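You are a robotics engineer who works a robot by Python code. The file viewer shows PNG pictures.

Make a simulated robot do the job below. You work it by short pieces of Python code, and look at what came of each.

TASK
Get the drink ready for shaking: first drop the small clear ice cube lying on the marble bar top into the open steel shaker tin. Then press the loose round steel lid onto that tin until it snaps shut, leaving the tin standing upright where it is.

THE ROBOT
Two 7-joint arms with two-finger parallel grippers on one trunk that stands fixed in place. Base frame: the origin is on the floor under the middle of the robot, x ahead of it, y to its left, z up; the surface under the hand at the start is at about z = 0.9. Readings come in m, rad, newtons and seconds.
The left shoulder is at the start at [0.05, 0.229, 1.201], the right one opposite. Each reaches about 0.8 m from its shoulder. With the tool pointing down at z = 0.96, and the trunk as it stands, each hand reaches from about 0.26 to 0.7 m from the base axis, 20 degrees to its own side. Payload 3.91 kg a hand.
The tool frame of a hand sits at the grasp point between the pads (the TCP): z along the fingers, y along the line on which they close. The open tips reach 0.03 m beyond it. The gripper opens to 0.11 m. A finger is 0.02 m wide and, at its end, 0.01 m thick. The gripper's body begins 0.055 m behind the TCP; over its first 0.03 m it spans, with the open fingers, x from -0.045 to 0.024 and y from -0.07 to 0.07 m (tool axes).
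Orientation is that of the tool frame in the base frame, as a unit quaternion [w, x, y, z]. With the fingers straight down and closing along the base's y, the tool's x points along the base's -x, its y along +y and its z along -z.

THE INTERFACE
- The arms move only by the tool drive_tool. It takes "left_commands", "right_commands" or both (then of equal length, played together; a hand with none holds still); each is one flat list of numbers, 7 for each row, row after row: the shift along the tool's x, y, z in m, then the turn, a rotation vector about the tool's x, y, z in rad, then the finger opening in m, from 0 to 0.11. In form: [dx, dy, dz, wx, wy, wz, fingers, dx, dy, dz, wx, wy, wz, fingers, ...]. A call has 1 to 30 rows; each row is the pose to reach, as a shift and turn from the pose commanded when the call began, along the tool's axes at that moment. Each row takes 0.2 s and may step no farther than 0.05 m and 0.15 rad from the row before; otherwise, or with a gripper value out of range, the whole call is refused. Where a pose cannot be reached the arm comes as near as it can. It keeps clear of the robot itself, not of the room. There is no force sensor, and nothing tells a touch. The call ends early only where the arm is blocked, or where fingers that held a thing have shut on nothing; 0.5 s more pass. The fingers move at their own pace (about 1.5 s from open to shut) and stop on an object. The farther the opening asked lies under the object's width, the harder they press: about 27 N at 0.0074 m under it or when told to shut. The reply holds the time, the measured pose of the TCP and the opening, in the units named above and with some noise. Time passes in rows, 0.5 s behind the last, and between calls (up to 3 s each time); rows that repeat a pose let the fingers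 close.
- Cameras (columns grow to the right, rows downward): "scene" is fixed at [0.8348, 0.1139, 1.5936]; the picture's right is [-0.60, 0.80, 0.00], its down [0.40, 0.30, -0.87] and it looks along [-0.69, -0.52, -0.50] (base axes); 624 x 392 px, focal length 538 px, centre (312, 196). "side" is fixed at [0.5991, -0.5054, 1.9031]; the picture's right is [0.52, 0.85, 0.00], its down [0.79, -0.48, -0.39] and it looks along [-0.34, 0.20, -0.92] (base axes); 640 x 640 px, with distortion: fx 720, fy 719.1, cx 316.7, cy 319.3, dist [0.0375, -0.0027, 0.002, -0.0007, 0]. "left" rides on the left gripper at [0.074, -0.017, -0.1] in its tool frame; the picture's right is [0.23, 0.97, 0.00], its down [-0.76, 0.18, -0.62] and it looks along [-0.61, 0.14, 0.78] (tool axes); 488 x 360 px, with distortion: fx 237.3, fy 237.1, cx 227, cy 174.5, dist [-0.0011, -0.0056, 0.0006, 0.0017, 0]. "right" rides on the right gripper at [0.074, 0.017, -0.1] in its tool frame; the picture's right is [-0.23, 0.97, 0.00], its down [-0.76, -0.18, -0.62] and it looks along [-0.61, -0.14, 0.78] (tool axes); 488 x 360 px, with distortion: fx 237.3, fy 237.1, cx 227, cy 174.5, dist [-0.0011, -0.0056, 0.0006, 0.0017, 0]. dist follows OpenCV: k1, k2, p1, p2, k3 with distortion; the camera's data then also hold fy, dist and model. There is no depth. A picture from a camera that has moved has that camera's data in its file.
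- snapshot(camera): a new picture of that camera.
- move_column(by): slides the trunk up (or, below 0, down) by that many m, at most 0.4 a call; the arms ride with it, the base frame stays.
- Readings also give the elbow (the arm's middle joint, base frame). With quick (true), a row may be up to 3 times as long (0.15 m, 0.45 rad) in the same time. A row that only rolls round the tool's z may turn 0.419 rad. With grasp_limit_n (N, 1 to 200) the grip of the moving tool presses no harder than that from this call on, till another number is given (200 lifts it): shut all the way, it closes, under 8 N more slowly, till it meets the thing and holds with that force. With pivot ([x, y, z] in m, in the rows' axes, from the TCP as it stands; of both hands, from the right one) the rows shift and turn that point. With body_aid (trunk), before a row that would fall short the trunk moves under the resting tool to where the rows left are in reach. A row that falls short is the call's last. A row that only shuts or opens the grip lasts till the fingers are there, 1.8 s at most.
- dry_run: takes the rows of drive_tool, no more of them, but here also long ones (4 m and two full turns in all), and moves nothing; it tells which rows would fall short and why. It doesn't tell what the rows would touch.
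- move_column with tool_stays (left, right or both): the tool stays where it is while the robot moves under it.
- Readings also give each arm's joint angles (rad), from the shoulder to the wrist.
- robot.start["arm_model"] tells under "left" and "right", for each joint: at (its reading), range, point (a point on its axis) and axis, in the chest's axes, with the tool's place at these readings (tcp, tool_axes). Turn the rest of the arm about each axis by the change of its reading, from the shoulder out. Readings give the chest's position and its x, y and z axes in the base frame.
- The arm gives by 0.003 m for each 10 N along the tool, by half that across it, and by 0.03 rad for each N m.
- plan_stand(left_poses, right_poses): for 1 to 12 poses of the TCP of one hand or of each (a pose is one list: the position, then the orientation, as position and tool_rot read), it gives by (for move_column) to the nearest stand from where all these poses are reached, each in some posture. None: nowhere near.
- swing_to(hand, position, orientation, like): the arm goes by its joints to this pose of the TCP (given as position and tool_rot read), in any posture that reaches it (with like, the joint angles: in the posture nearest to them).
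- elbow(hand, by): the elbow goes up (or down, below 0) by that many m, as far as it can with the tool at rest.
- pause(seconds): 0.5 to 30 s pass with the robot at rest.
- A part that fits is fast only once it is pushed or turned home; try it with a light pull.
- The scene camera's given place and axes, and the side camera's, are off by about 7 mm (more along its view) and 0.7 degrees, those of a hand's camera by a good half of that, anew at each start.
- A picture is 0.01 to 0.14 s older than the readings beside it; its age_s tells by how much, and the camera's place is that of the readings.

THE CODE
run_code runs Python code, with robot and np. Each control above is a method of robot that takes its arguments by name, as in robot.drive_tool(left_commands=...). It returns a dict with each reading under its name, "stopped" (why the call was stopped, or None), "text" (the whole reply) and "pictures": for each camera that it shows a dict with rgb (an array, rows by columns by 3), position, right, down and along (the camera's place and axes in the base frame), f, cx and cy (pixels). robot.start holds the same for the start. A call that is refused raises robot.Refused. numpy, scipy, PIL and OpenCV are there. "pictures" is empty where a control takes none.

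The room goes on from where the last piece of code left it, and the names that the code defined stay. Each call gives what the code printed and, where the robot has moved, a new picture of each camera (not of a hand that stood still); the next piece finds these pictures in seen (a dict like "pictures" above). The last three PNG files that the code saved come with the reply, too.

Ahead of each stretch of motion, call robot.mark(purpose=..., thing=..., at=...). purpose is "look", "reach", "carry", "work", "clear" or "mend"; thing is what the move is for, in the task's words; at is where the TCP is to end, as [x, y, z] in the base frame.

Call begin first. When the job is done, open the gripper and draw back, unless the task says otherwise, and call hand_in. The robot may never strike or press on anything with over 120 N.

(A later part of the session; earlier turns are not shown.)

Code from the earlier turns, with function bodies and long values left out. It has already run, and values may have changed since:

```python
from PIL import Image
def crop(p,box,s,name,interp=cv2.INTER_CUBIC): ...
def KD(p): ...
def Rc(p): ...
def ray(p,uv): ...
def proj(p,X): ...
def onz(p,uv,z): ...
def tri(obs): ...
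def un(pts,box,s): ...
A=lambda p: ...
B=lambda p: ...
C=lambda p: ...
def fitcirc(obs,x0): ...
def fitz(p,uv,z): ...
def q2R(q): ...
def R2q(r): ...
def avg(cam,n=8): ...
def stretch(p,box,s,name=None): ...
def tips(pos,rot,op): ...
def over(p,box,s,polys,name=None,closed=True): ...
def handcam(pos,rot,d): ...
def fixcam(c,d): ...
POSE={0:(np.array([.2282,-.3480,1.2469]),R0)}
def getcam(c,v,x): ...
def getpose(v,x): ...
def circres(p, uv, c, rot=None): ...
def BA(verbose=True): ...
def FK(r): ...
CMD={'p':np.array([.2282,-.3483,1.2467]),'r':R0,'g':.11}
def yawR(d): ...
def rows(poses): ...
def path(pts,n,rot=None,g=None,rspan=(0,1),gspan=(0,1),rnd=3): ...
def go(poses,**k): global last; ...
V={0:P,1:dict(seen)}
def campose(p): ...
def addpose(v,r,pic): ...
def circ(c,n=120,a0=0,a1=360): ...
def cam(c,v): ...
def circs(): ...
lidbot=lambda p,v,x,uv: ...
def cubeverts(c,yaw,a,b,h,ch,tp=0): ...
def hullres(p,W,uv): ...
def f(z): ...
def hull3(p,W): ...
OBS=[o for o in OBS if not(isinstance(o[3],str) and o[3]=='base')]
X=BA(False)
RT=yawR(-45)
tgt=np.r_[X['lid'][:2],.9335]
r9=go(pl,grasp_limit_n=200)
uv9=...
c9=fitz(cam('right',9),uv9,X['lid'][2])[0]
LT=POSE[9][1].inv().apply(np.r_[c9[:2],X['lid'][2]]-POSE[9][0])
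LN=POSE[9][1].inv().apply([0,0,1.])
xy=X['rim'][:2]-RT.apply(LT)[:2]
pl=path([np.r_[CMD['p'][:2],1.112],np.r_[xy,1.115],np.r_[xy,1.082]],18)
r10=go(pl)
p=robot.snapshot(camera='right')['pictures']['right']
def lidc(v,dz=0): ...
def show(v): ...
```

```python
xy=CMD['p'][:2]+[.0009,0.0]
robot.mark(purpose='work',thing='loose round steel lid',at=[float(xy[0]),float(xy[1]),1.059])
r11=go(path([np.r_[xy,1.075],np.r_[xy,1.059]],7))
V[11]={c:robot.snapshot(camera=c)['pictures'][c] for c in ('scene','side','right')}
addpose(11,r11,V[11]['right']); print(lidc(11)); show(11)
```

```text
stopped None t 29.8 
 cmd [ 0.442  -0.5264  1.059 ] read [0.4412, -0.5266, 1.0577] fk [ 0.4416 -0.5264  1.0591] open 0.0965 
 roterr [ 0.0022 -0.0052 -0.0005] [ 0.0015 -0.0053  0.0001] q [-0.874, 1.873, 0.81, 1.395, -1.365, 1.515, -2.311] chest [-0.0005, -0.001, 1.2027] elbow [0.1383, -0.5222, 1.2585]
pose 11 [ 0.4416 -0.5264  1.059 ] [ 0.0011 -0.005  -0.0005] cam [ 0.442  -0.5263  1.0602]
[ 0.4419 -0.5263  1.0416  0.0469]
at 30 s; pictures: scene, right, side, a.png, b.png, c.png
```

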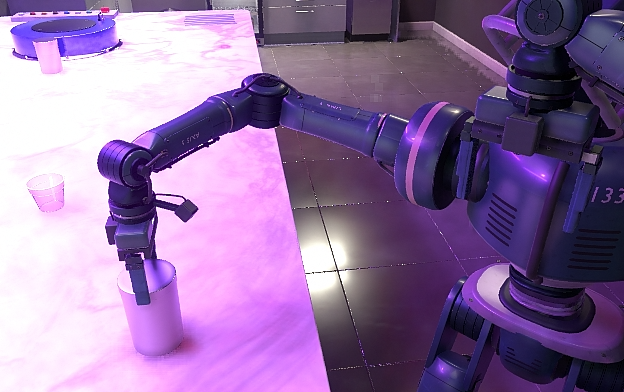

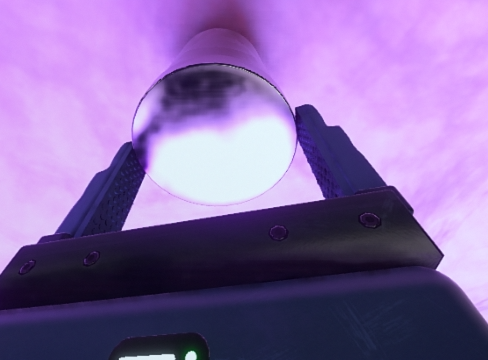

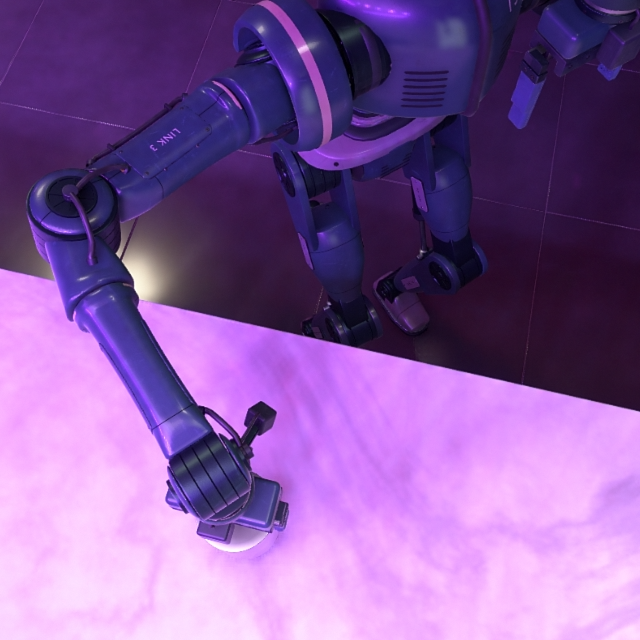

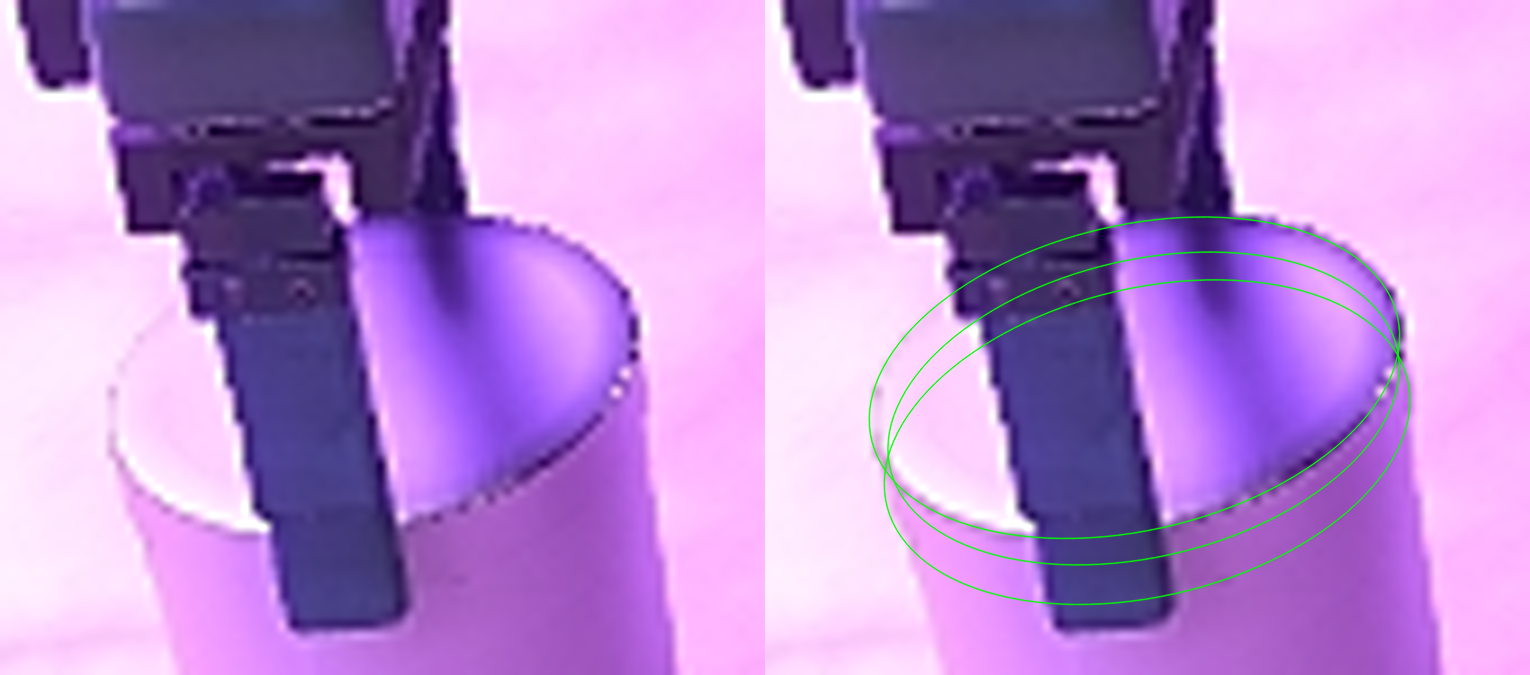

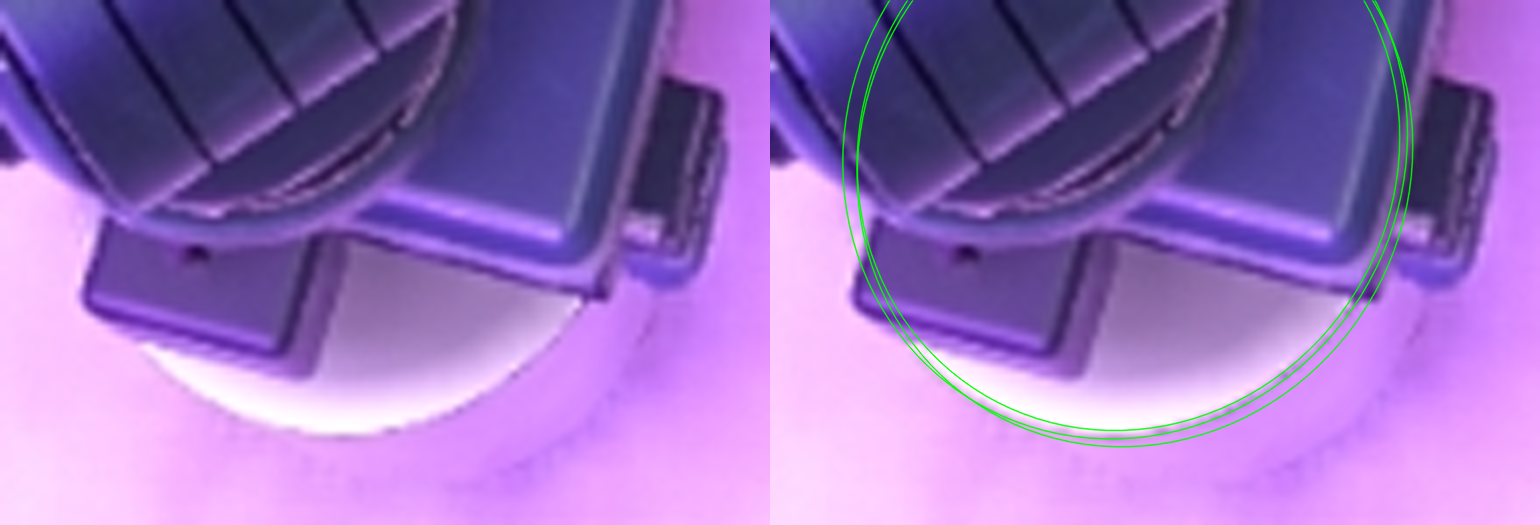

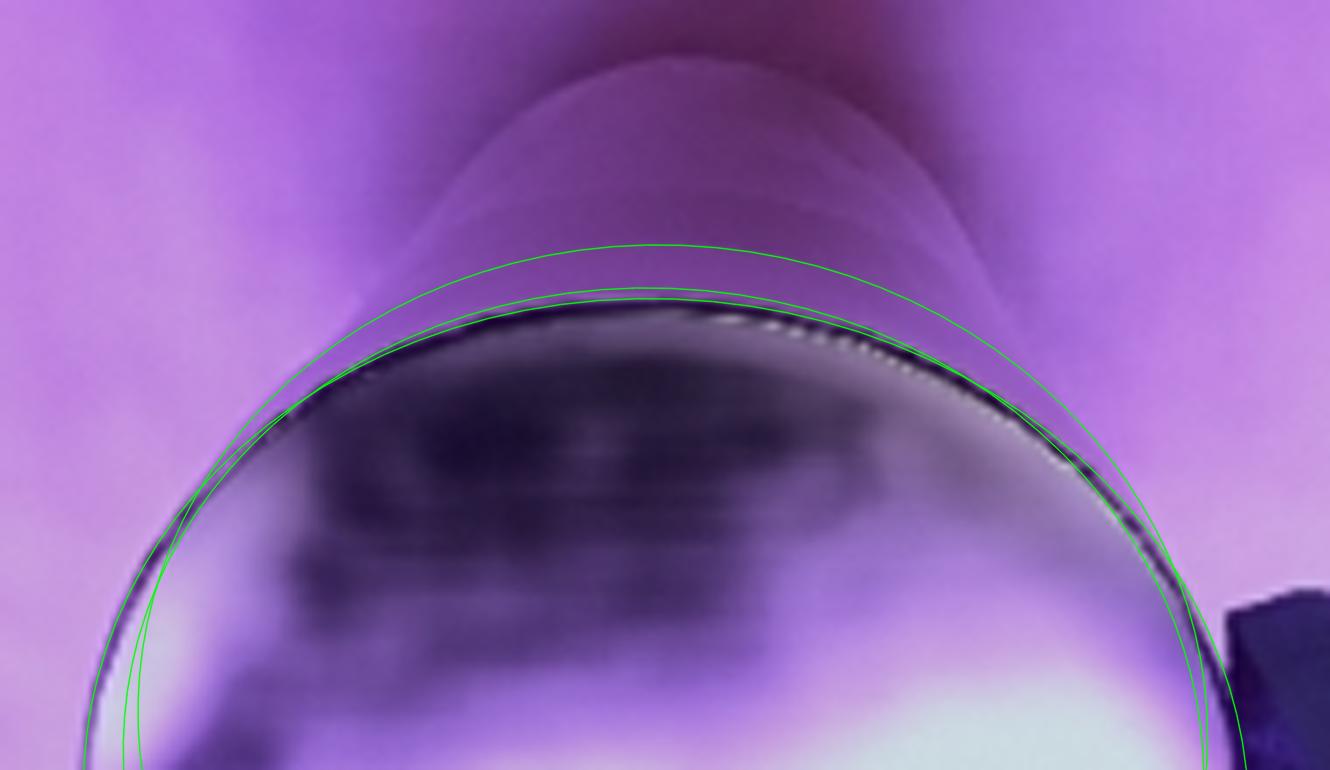

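```python
robot.mark(purpose='work',thing='loose round steel lid',at=[float(xy[0]),float(xy[1]),1.054])
r12=go(path([np.r_[xy,1.042]],6))
V[12]={c:robot.snapshot(camera=c)['pictures'][c] for c in ('scene','side','right')}
addpose(12,r12,V[12]['right']); print(lidc(12)); show(12)
```

```text
stopped None t 31.3 
 cmd [ 0.442  -0.5264  1.042 ] read [0.4422, -0.527, 1.052] fk [ 0.4432 -0.5272  1.0495] open 0.0969 
 roterr [-0.0072 -0.0122  0.0014] [-0.0059 -0.0085  0.001 ] q [-0.831, 1.894, 0.716, 1.396, -1.339, 1.464, -2.316] chest [-0.0009, 0.0011, 1.2007] elbow [0.1429, -0.5196, 1.266]
pose 12 [ 0.4422 -0.5267  1.0513] [-0.0068 -0.0098  0.0001] cam [ 0.4411 -0.5259  1.0525]
[ 0.4426 -0.5267  1.0339  0.0469]
at 31 s; pictures: scene, right, side, a.png, b.png, c.png
```

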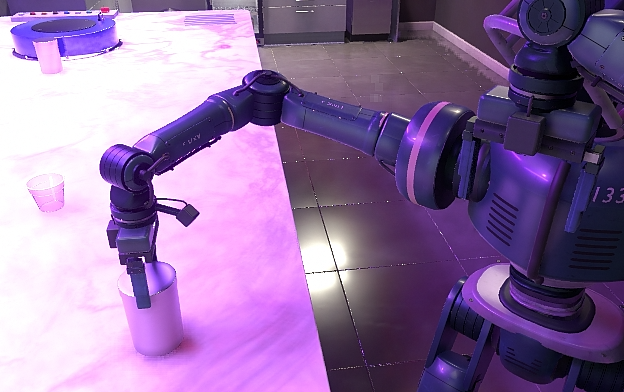

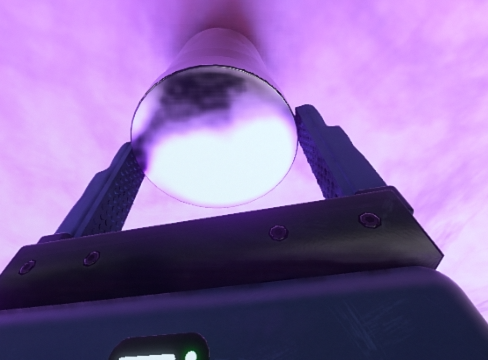

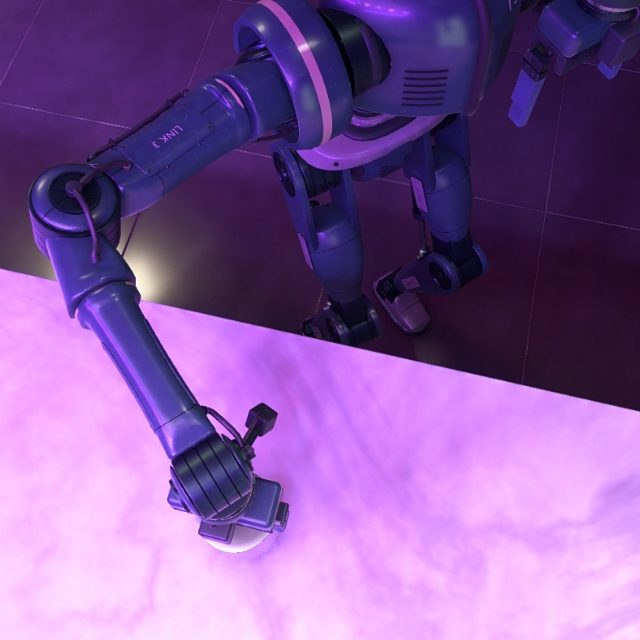

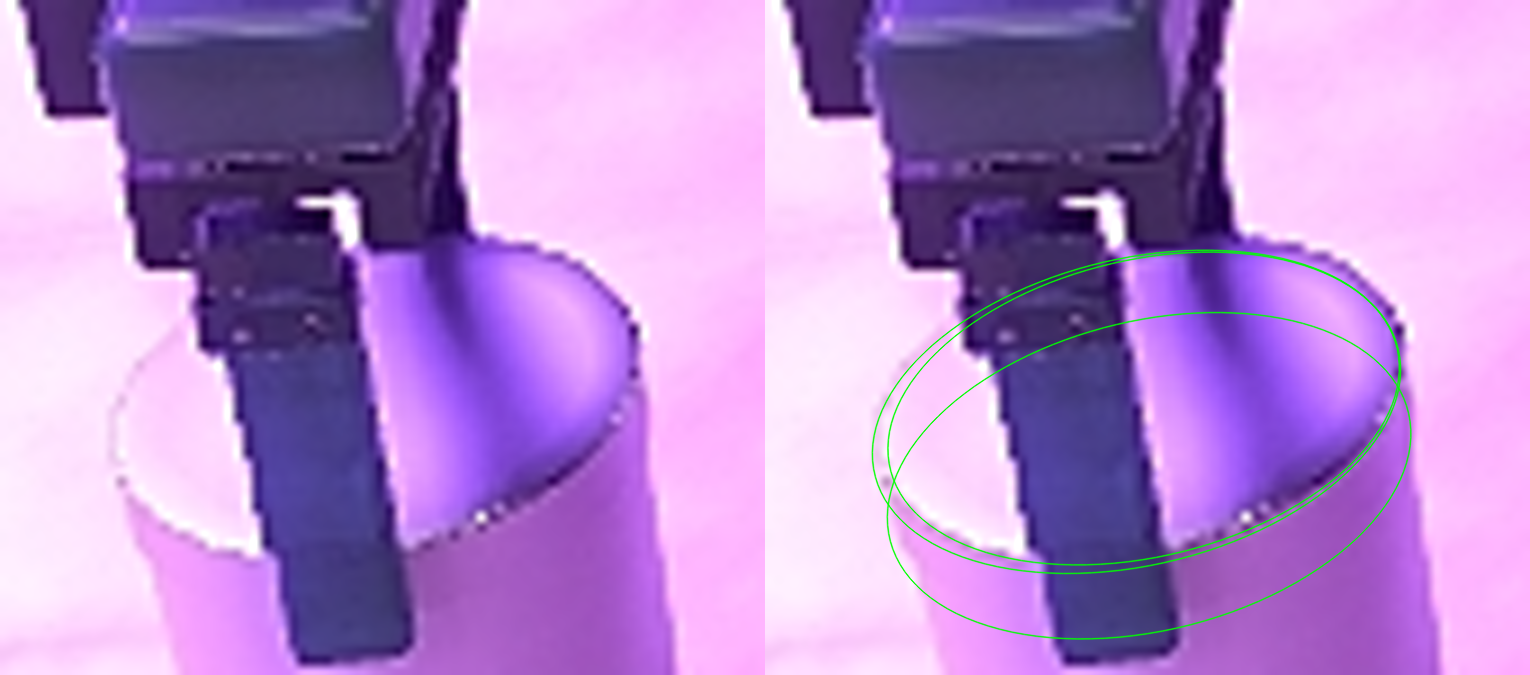

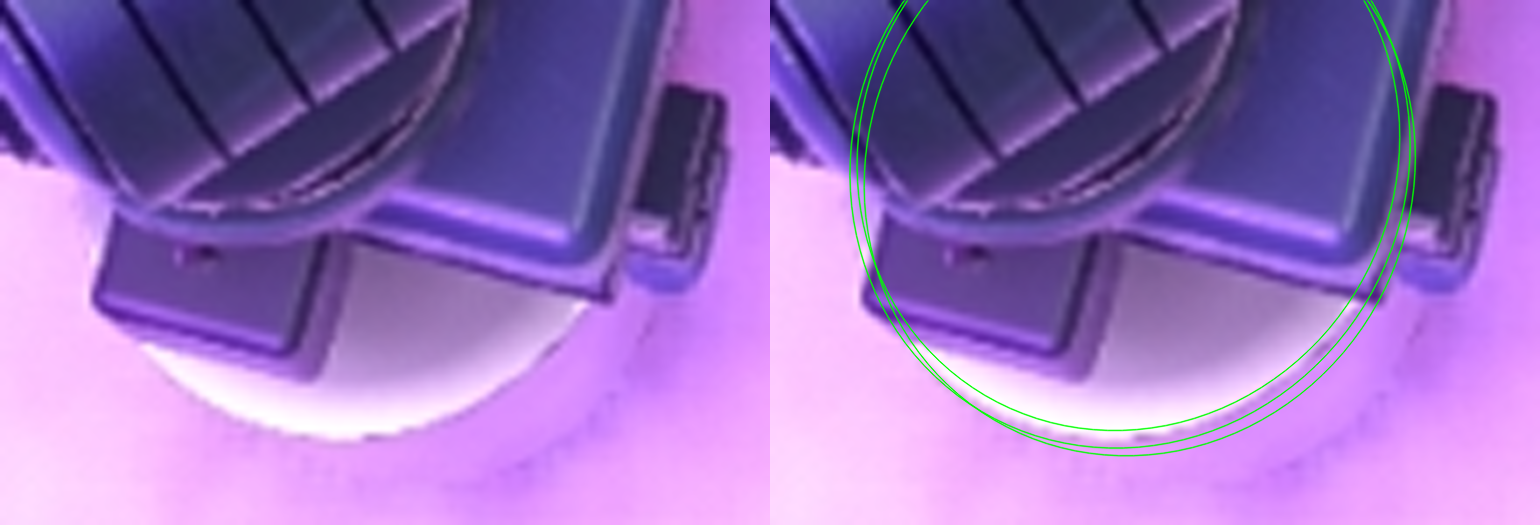

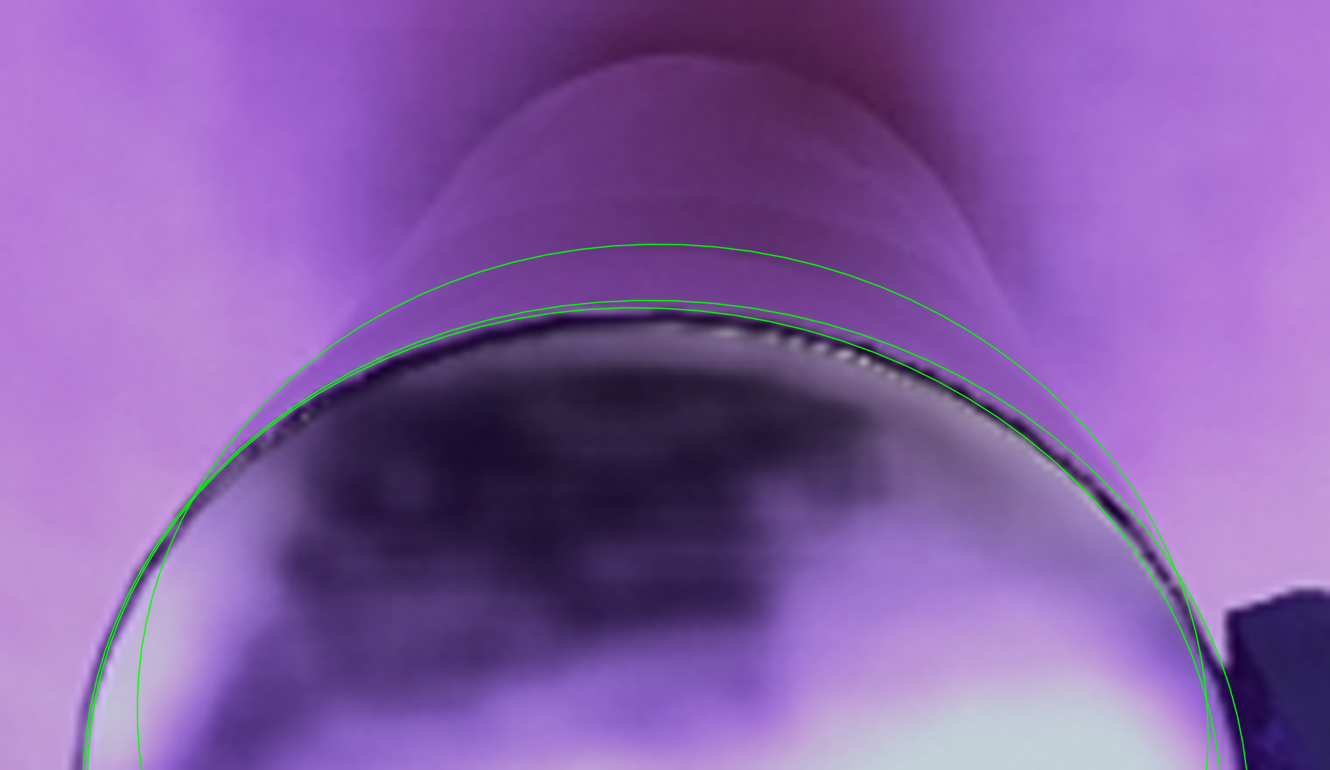

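```python
robot.mark(purpose='work',thing='loose round steel lid',at=[float(xy[0]),float(xy[1]),1.05])
r13=go(path([np.r_[xy,1.036]],3))
V[13]={c:robot.snapshot(camera=c)['pictures'][c] for c in ('scene','side','right')}
addpose(13,r13,V[13]['right']); print(lidc(13)); show(13)
Image.fromarray(np.hstack([crop(V[v]['scene'],(112,250,192,365),6,'b.png') for v in (11,12,13)])).save('b.png')
```

```text
stopped None t 32.1 
 cmd [ 0.442  -0.5264  1.036 ] read [0.4422, -0.5269, 1.0461] fk [ 0.4429 -0.5276  1.0436] open 0.0969 
 roterr [-0.0072 -0.0122  0.0014] [-0.0052 -0.0083  0.0003] q [-0.84, 1.892, 0.71, 1.398, -1.339, 1.449, -2.316] chest [-0.0009, 0.0011, 1.2007] elbow [0.1416, -0.5181, 1.2653]
pose 13 [ 0.4423 -0.5266  1.0452] [-0.0064 -0.0101  0.0002] cam [ 0.4417 -0.5255  1.0458]
[ 0.4426 -0.5267  1.0277  0.0469]
at 32 s; pictures: scene, right, side, a.png, c.png, b.png
```

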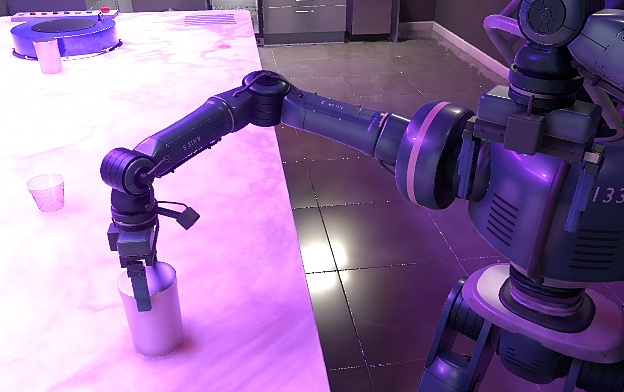

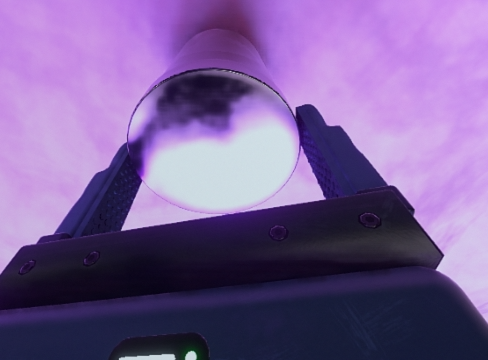

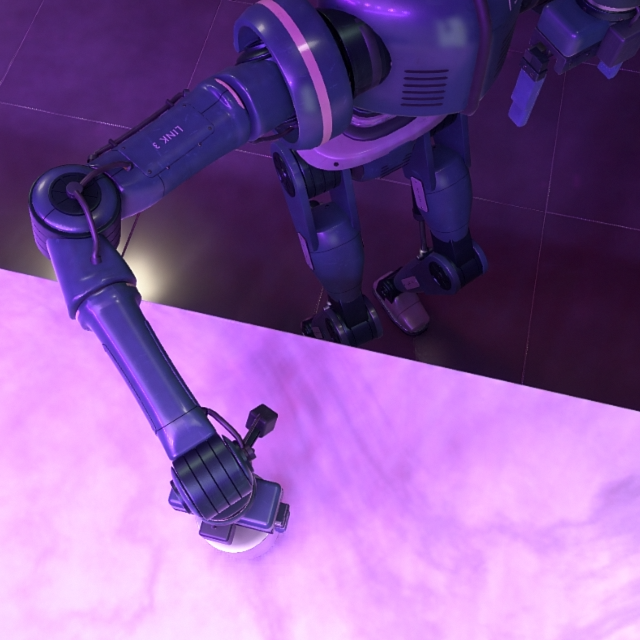

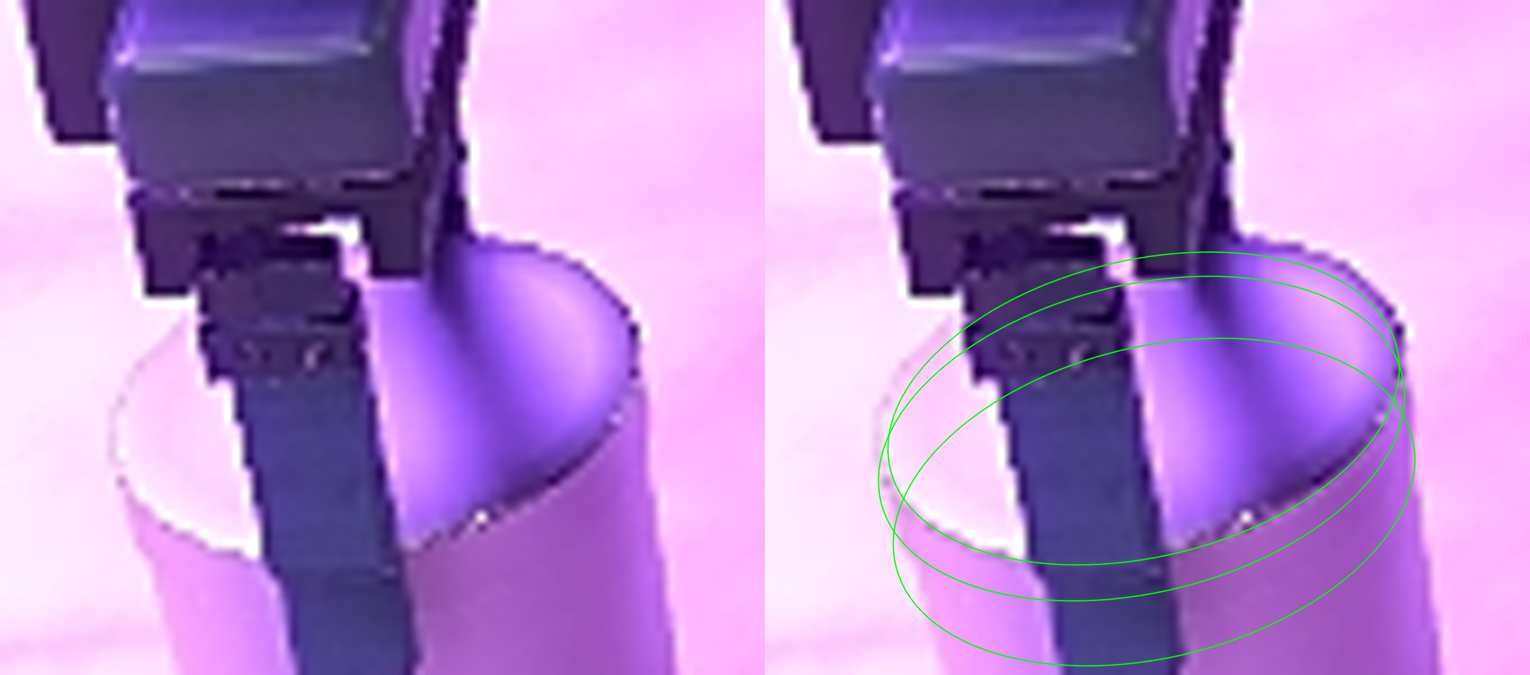

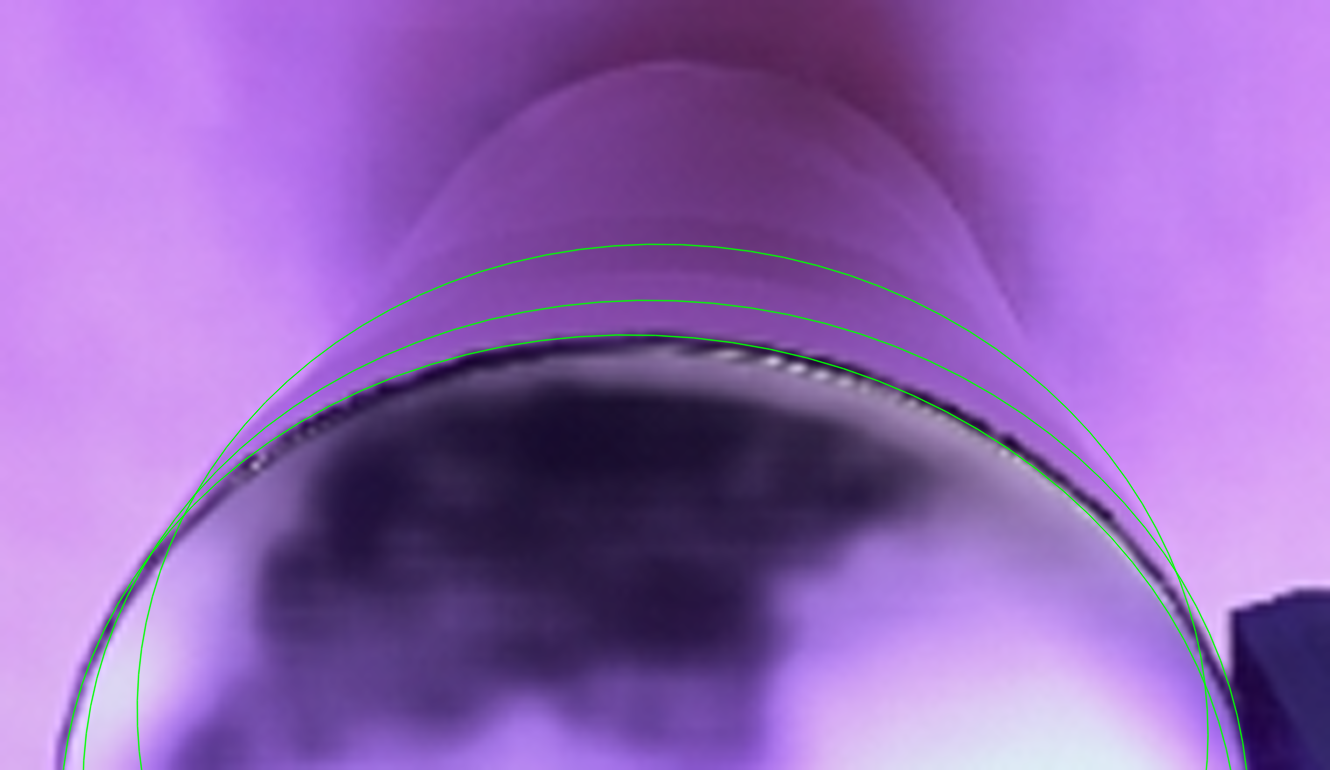

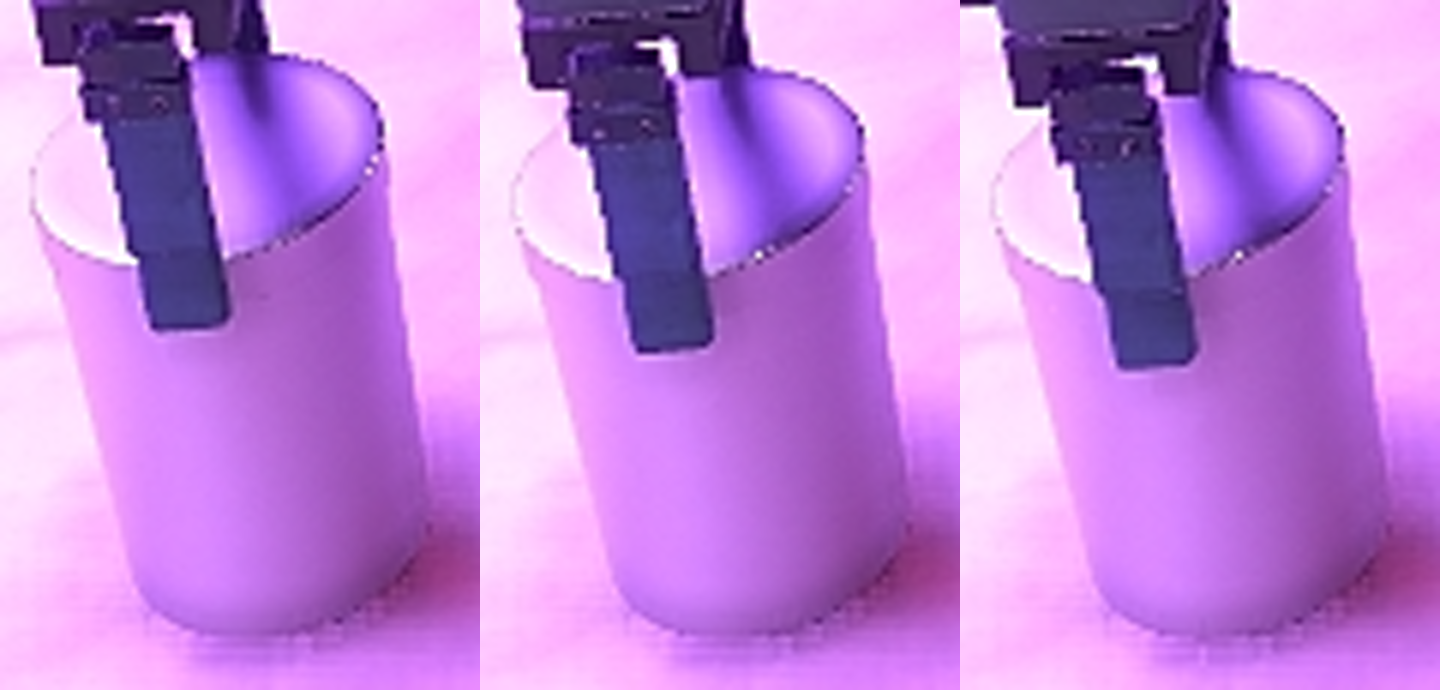

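```python
robot.mark(purpose='work',thing='loose round steel lid',at=[float(xy[0]),float(xy[1]),1.0535])
r14=go(path([np.r_[xy,1.0535]],5))
V[14]={c:robot.snapshot(camera=c)['pictures'][c] for c in ('scene','side','right')}
addpose(14,r14,V[14]['right'])
Image.fromarray(np.hstack([crop(V[v]['scene'],(112,250,197,365),8,'b.png') for v in (13,14)])).save('b.png')
Image.fromarray(np.hstack([crop(V[v]['right'],(120,15,310,220),4,'a.png') for v in (13,14)])).save('a.png')
```

```text
stopped None t 33.4 
 cmd [ 0.442  -0.5264  1.0535] read [0.4421, -0.5261, 1.0529] fk [ 0.4414 -0.5262  1.0523] open 0.0964 
 roterr [ 0.0003 -0.0045 -0.0005] [ 0.0004 -0.0057  0.0008] q [-0.817, 1.892, 0.707, 1.4, -1.332, 1.471, -2.316] chest [0.0012, 0.001, 1.2014] elbow [0.1404, -0.5193, 1.2655]
pose 14 [ 0.4418 -0.5263  1.0524] [ 0.0006 -0.0055 -0.0003] cam [ 0.4418 -0.5267  1.0521]
at 33 s; pictures: scene, right, side, b.png, a.png
```

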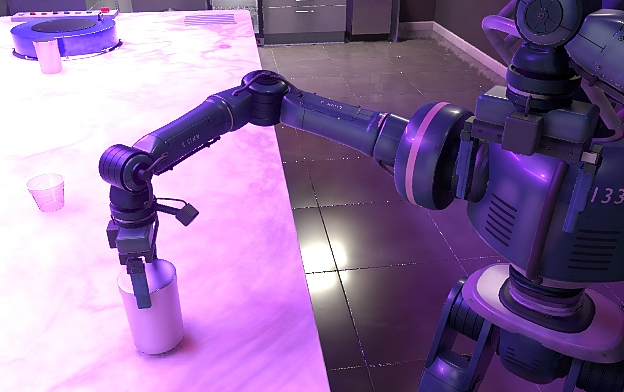

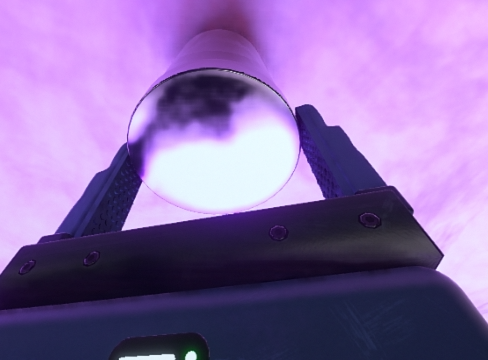

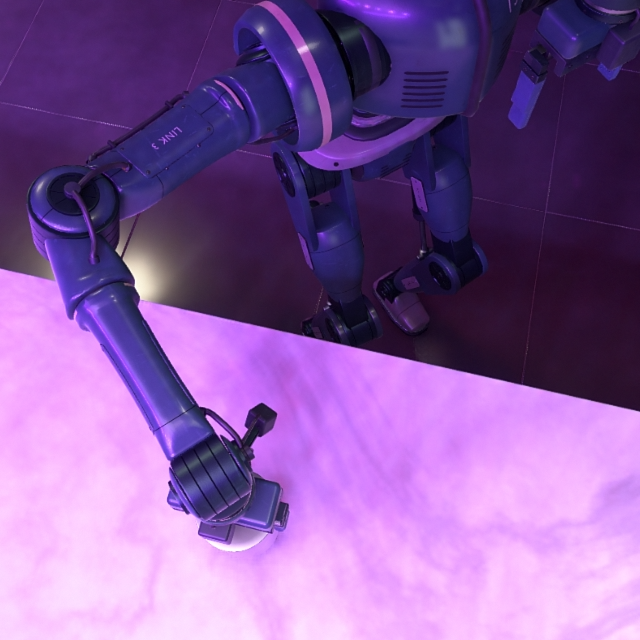

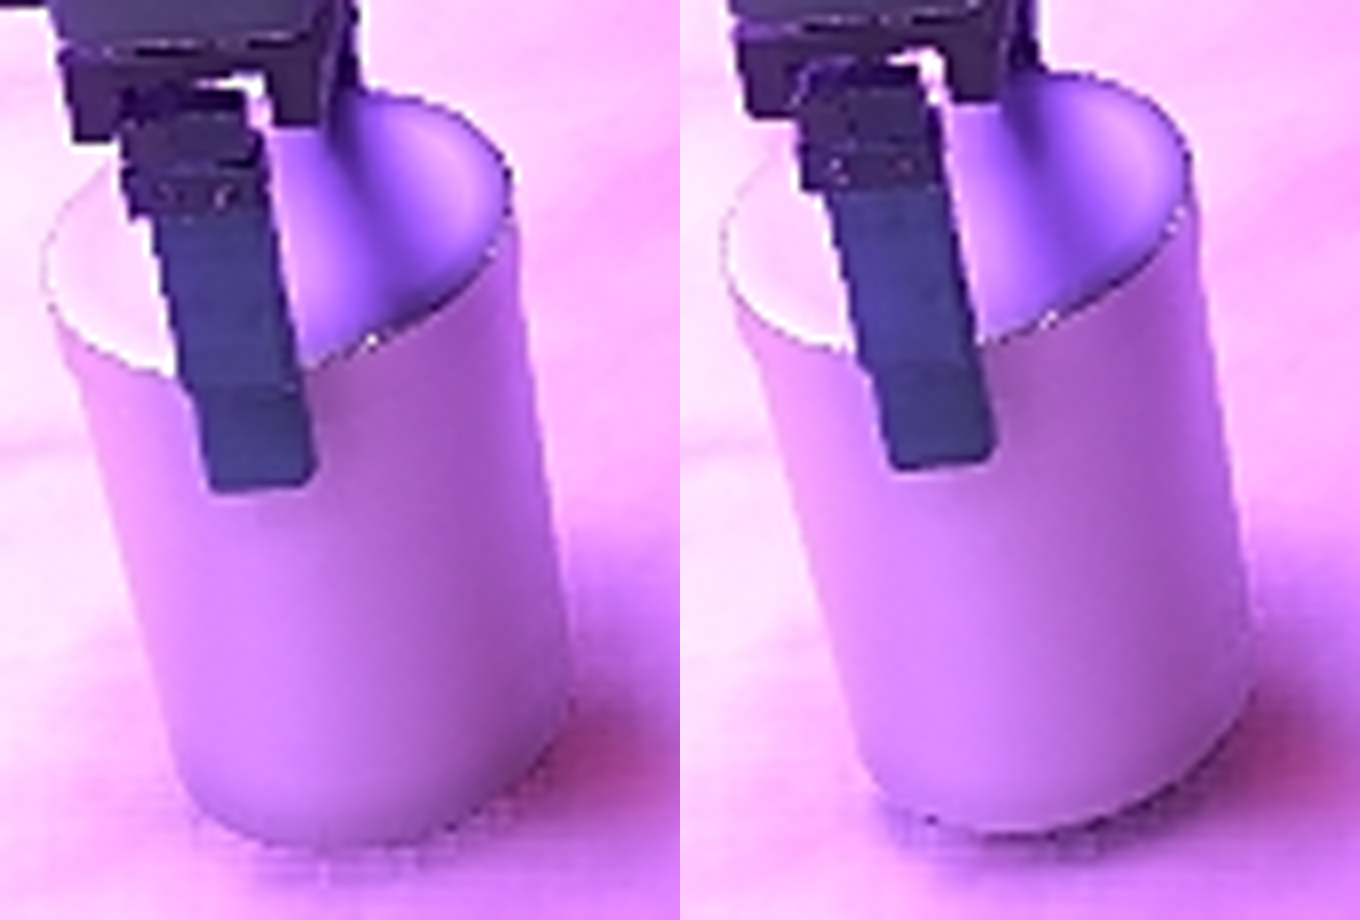

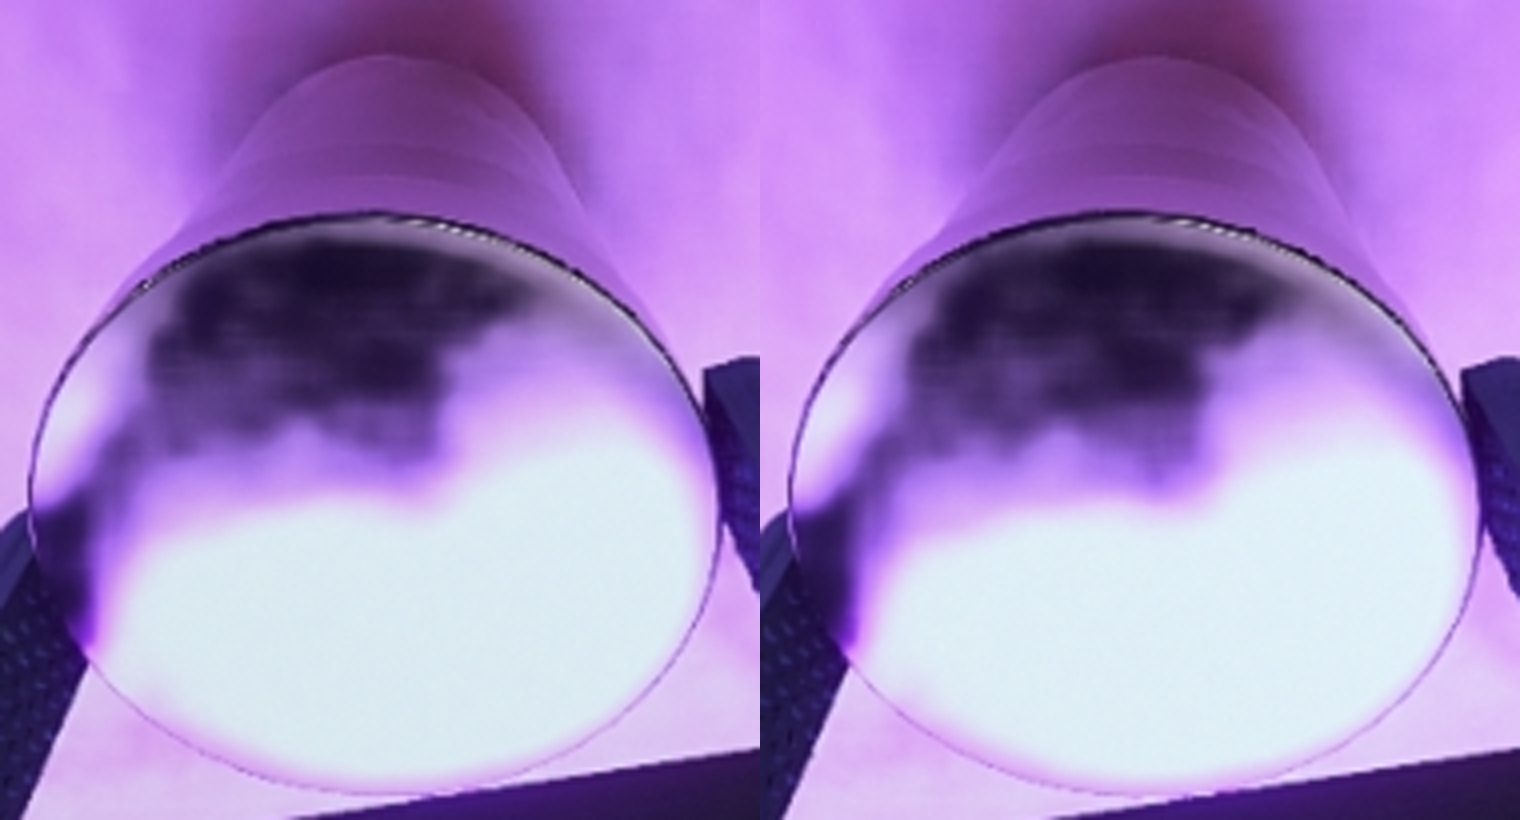

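```python
robot.mark(purpose='carry',thing='steel shaker tin with its lid',at=[float(xy[0]),float(xy[1]),1.045])
r15=go(path([np.r_[xy,1.0445]],4))
robot.mark(purpose='clear',thing='loose round steel lid',at=[.35,-.45,1.19])
p0=CMD['p'].copy(); CMD['g']=.11
pl=[(p0,CMD['r'],.11)]+path([np.r_[xy,1.16],(.35,-.45,1.19)],10)
r16=go(pl)
V[16]={c:robot.snapshot(camera=c)['pictures'][c] for c in ('scene','side','right')}
Image.fromarray(np.hstack([crop(V[v]['scene'],(112,250,197,365),8,'b.png') for v in (0,16)])).save('b.png')
Image.fromarray(np.hstack([crop(V[v]['side'],(185,455,295,570),6,'a.png') for v in (8,16)])).save('a.png')
```

```text
stopped None t 34.6 
 cmd [ 0.442  -0.5264  1.0445] read [0.4416, -0.5264, 1.0461] fk [ 0.442  -0.5265  1.0461] open 0.0964 
 roterr [-0.0031 -0.0074 -0.0005] [-0.0032 -0.0075  0.0005] q [-0.827, 1.892, 0.7, 1.403, -1.335, 1.452, -2.314] chest [0.0007, 0.0013, 1.2015] elbow [0.143, -0.5195, 1.2669]
stopped None t 37.4 
 cmd [ 0.35 -0.45  1.19] read [0.3496, -0.4499, 1.1914] fk [ 0.3497 -0.4507  1.19  ] open 0.1099 
 roterr [-0.0038 -0.0092 -0.0005] [-0.0027 -0.01   -0.0012] q [-0.351, 1.738, 0.812, 1.794, -1.304, 1.963, -1.984] chest [0.0009, 0.0013, 1.2009] elbow [0.0846, -0.5299, 1.2581]
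at 37 s; pictures: scene, right, side, b.png, a.png
```

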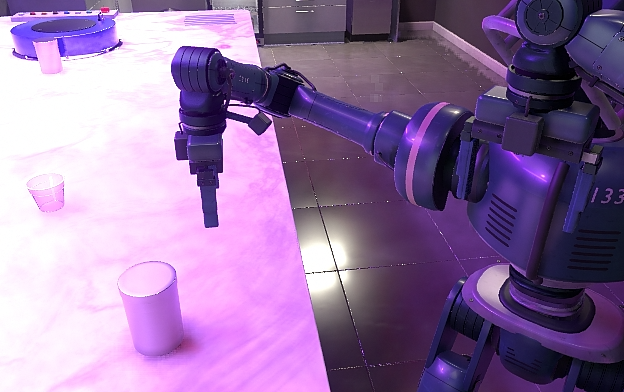

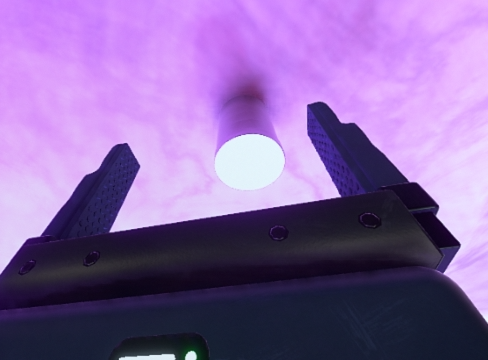

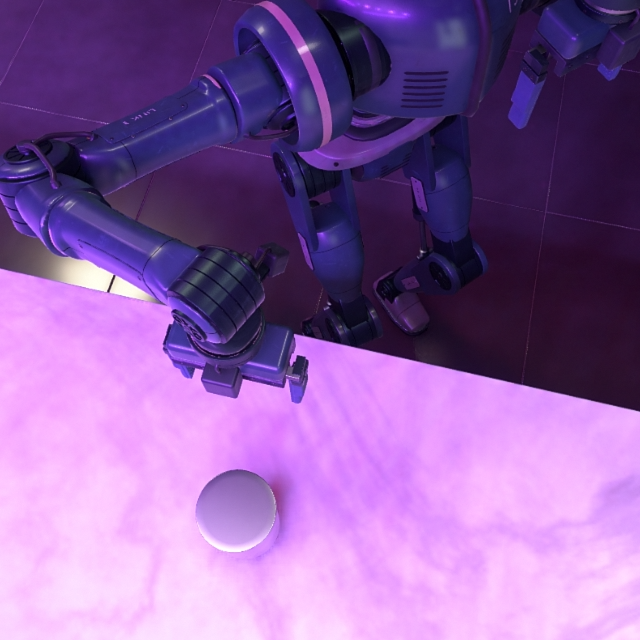

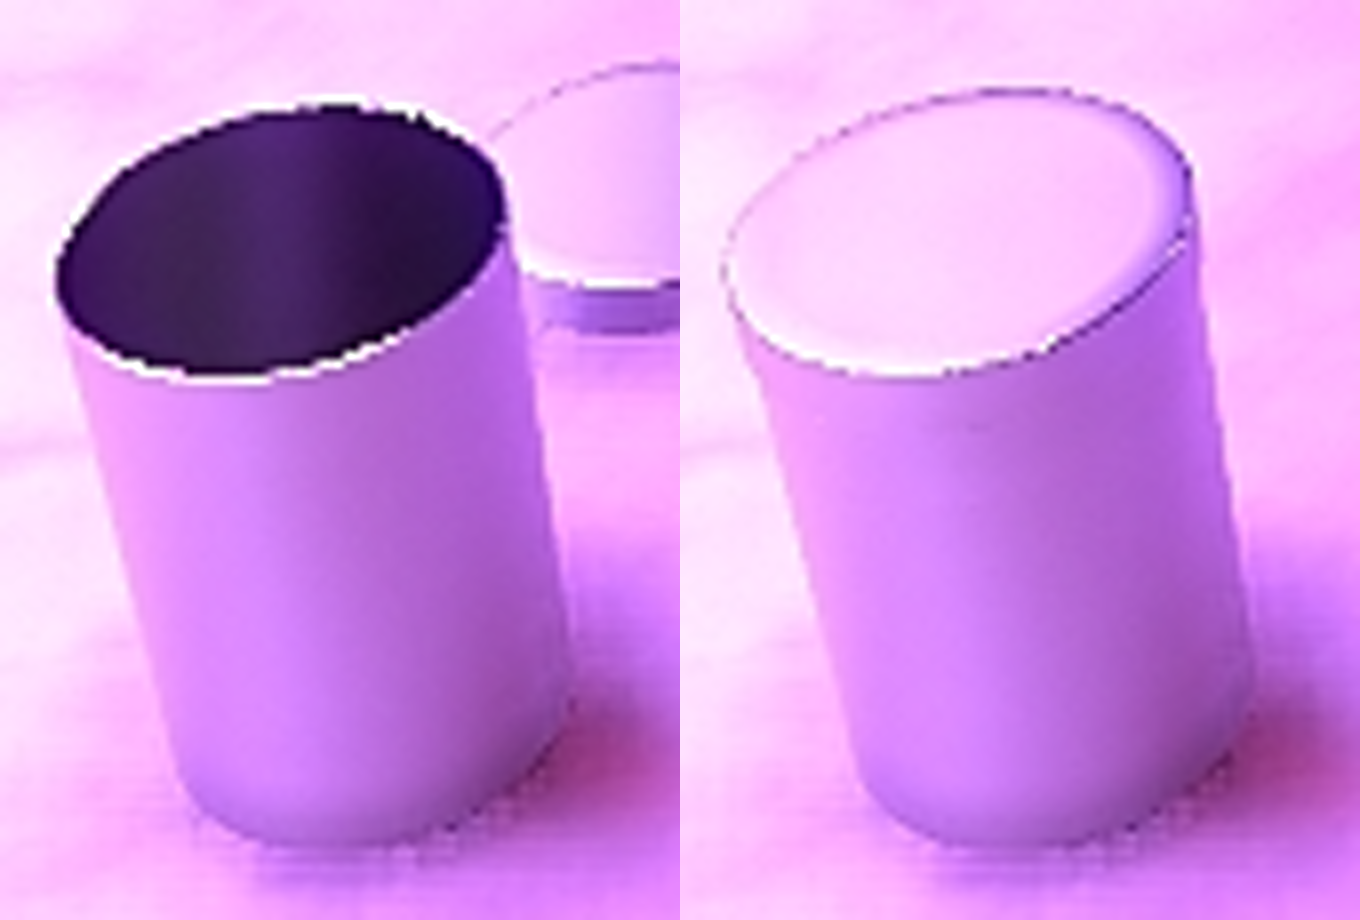

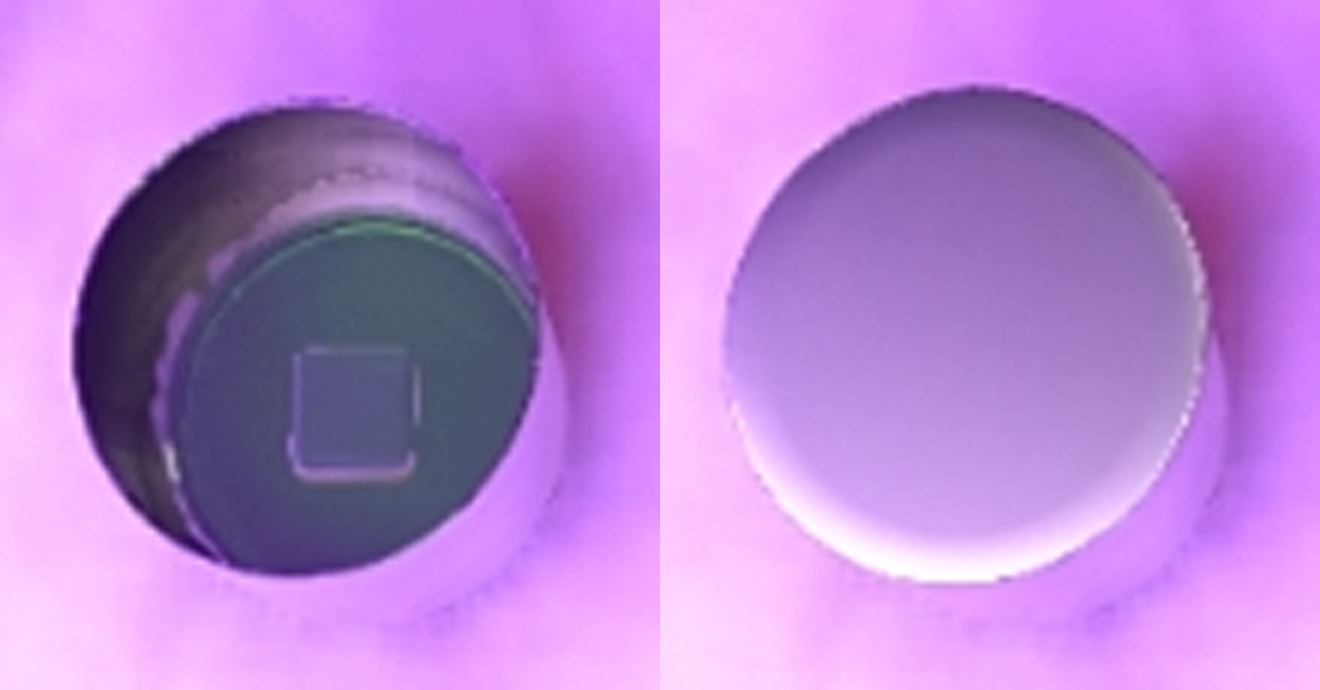

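Request:
hand_in()

```text
Handed in.
```

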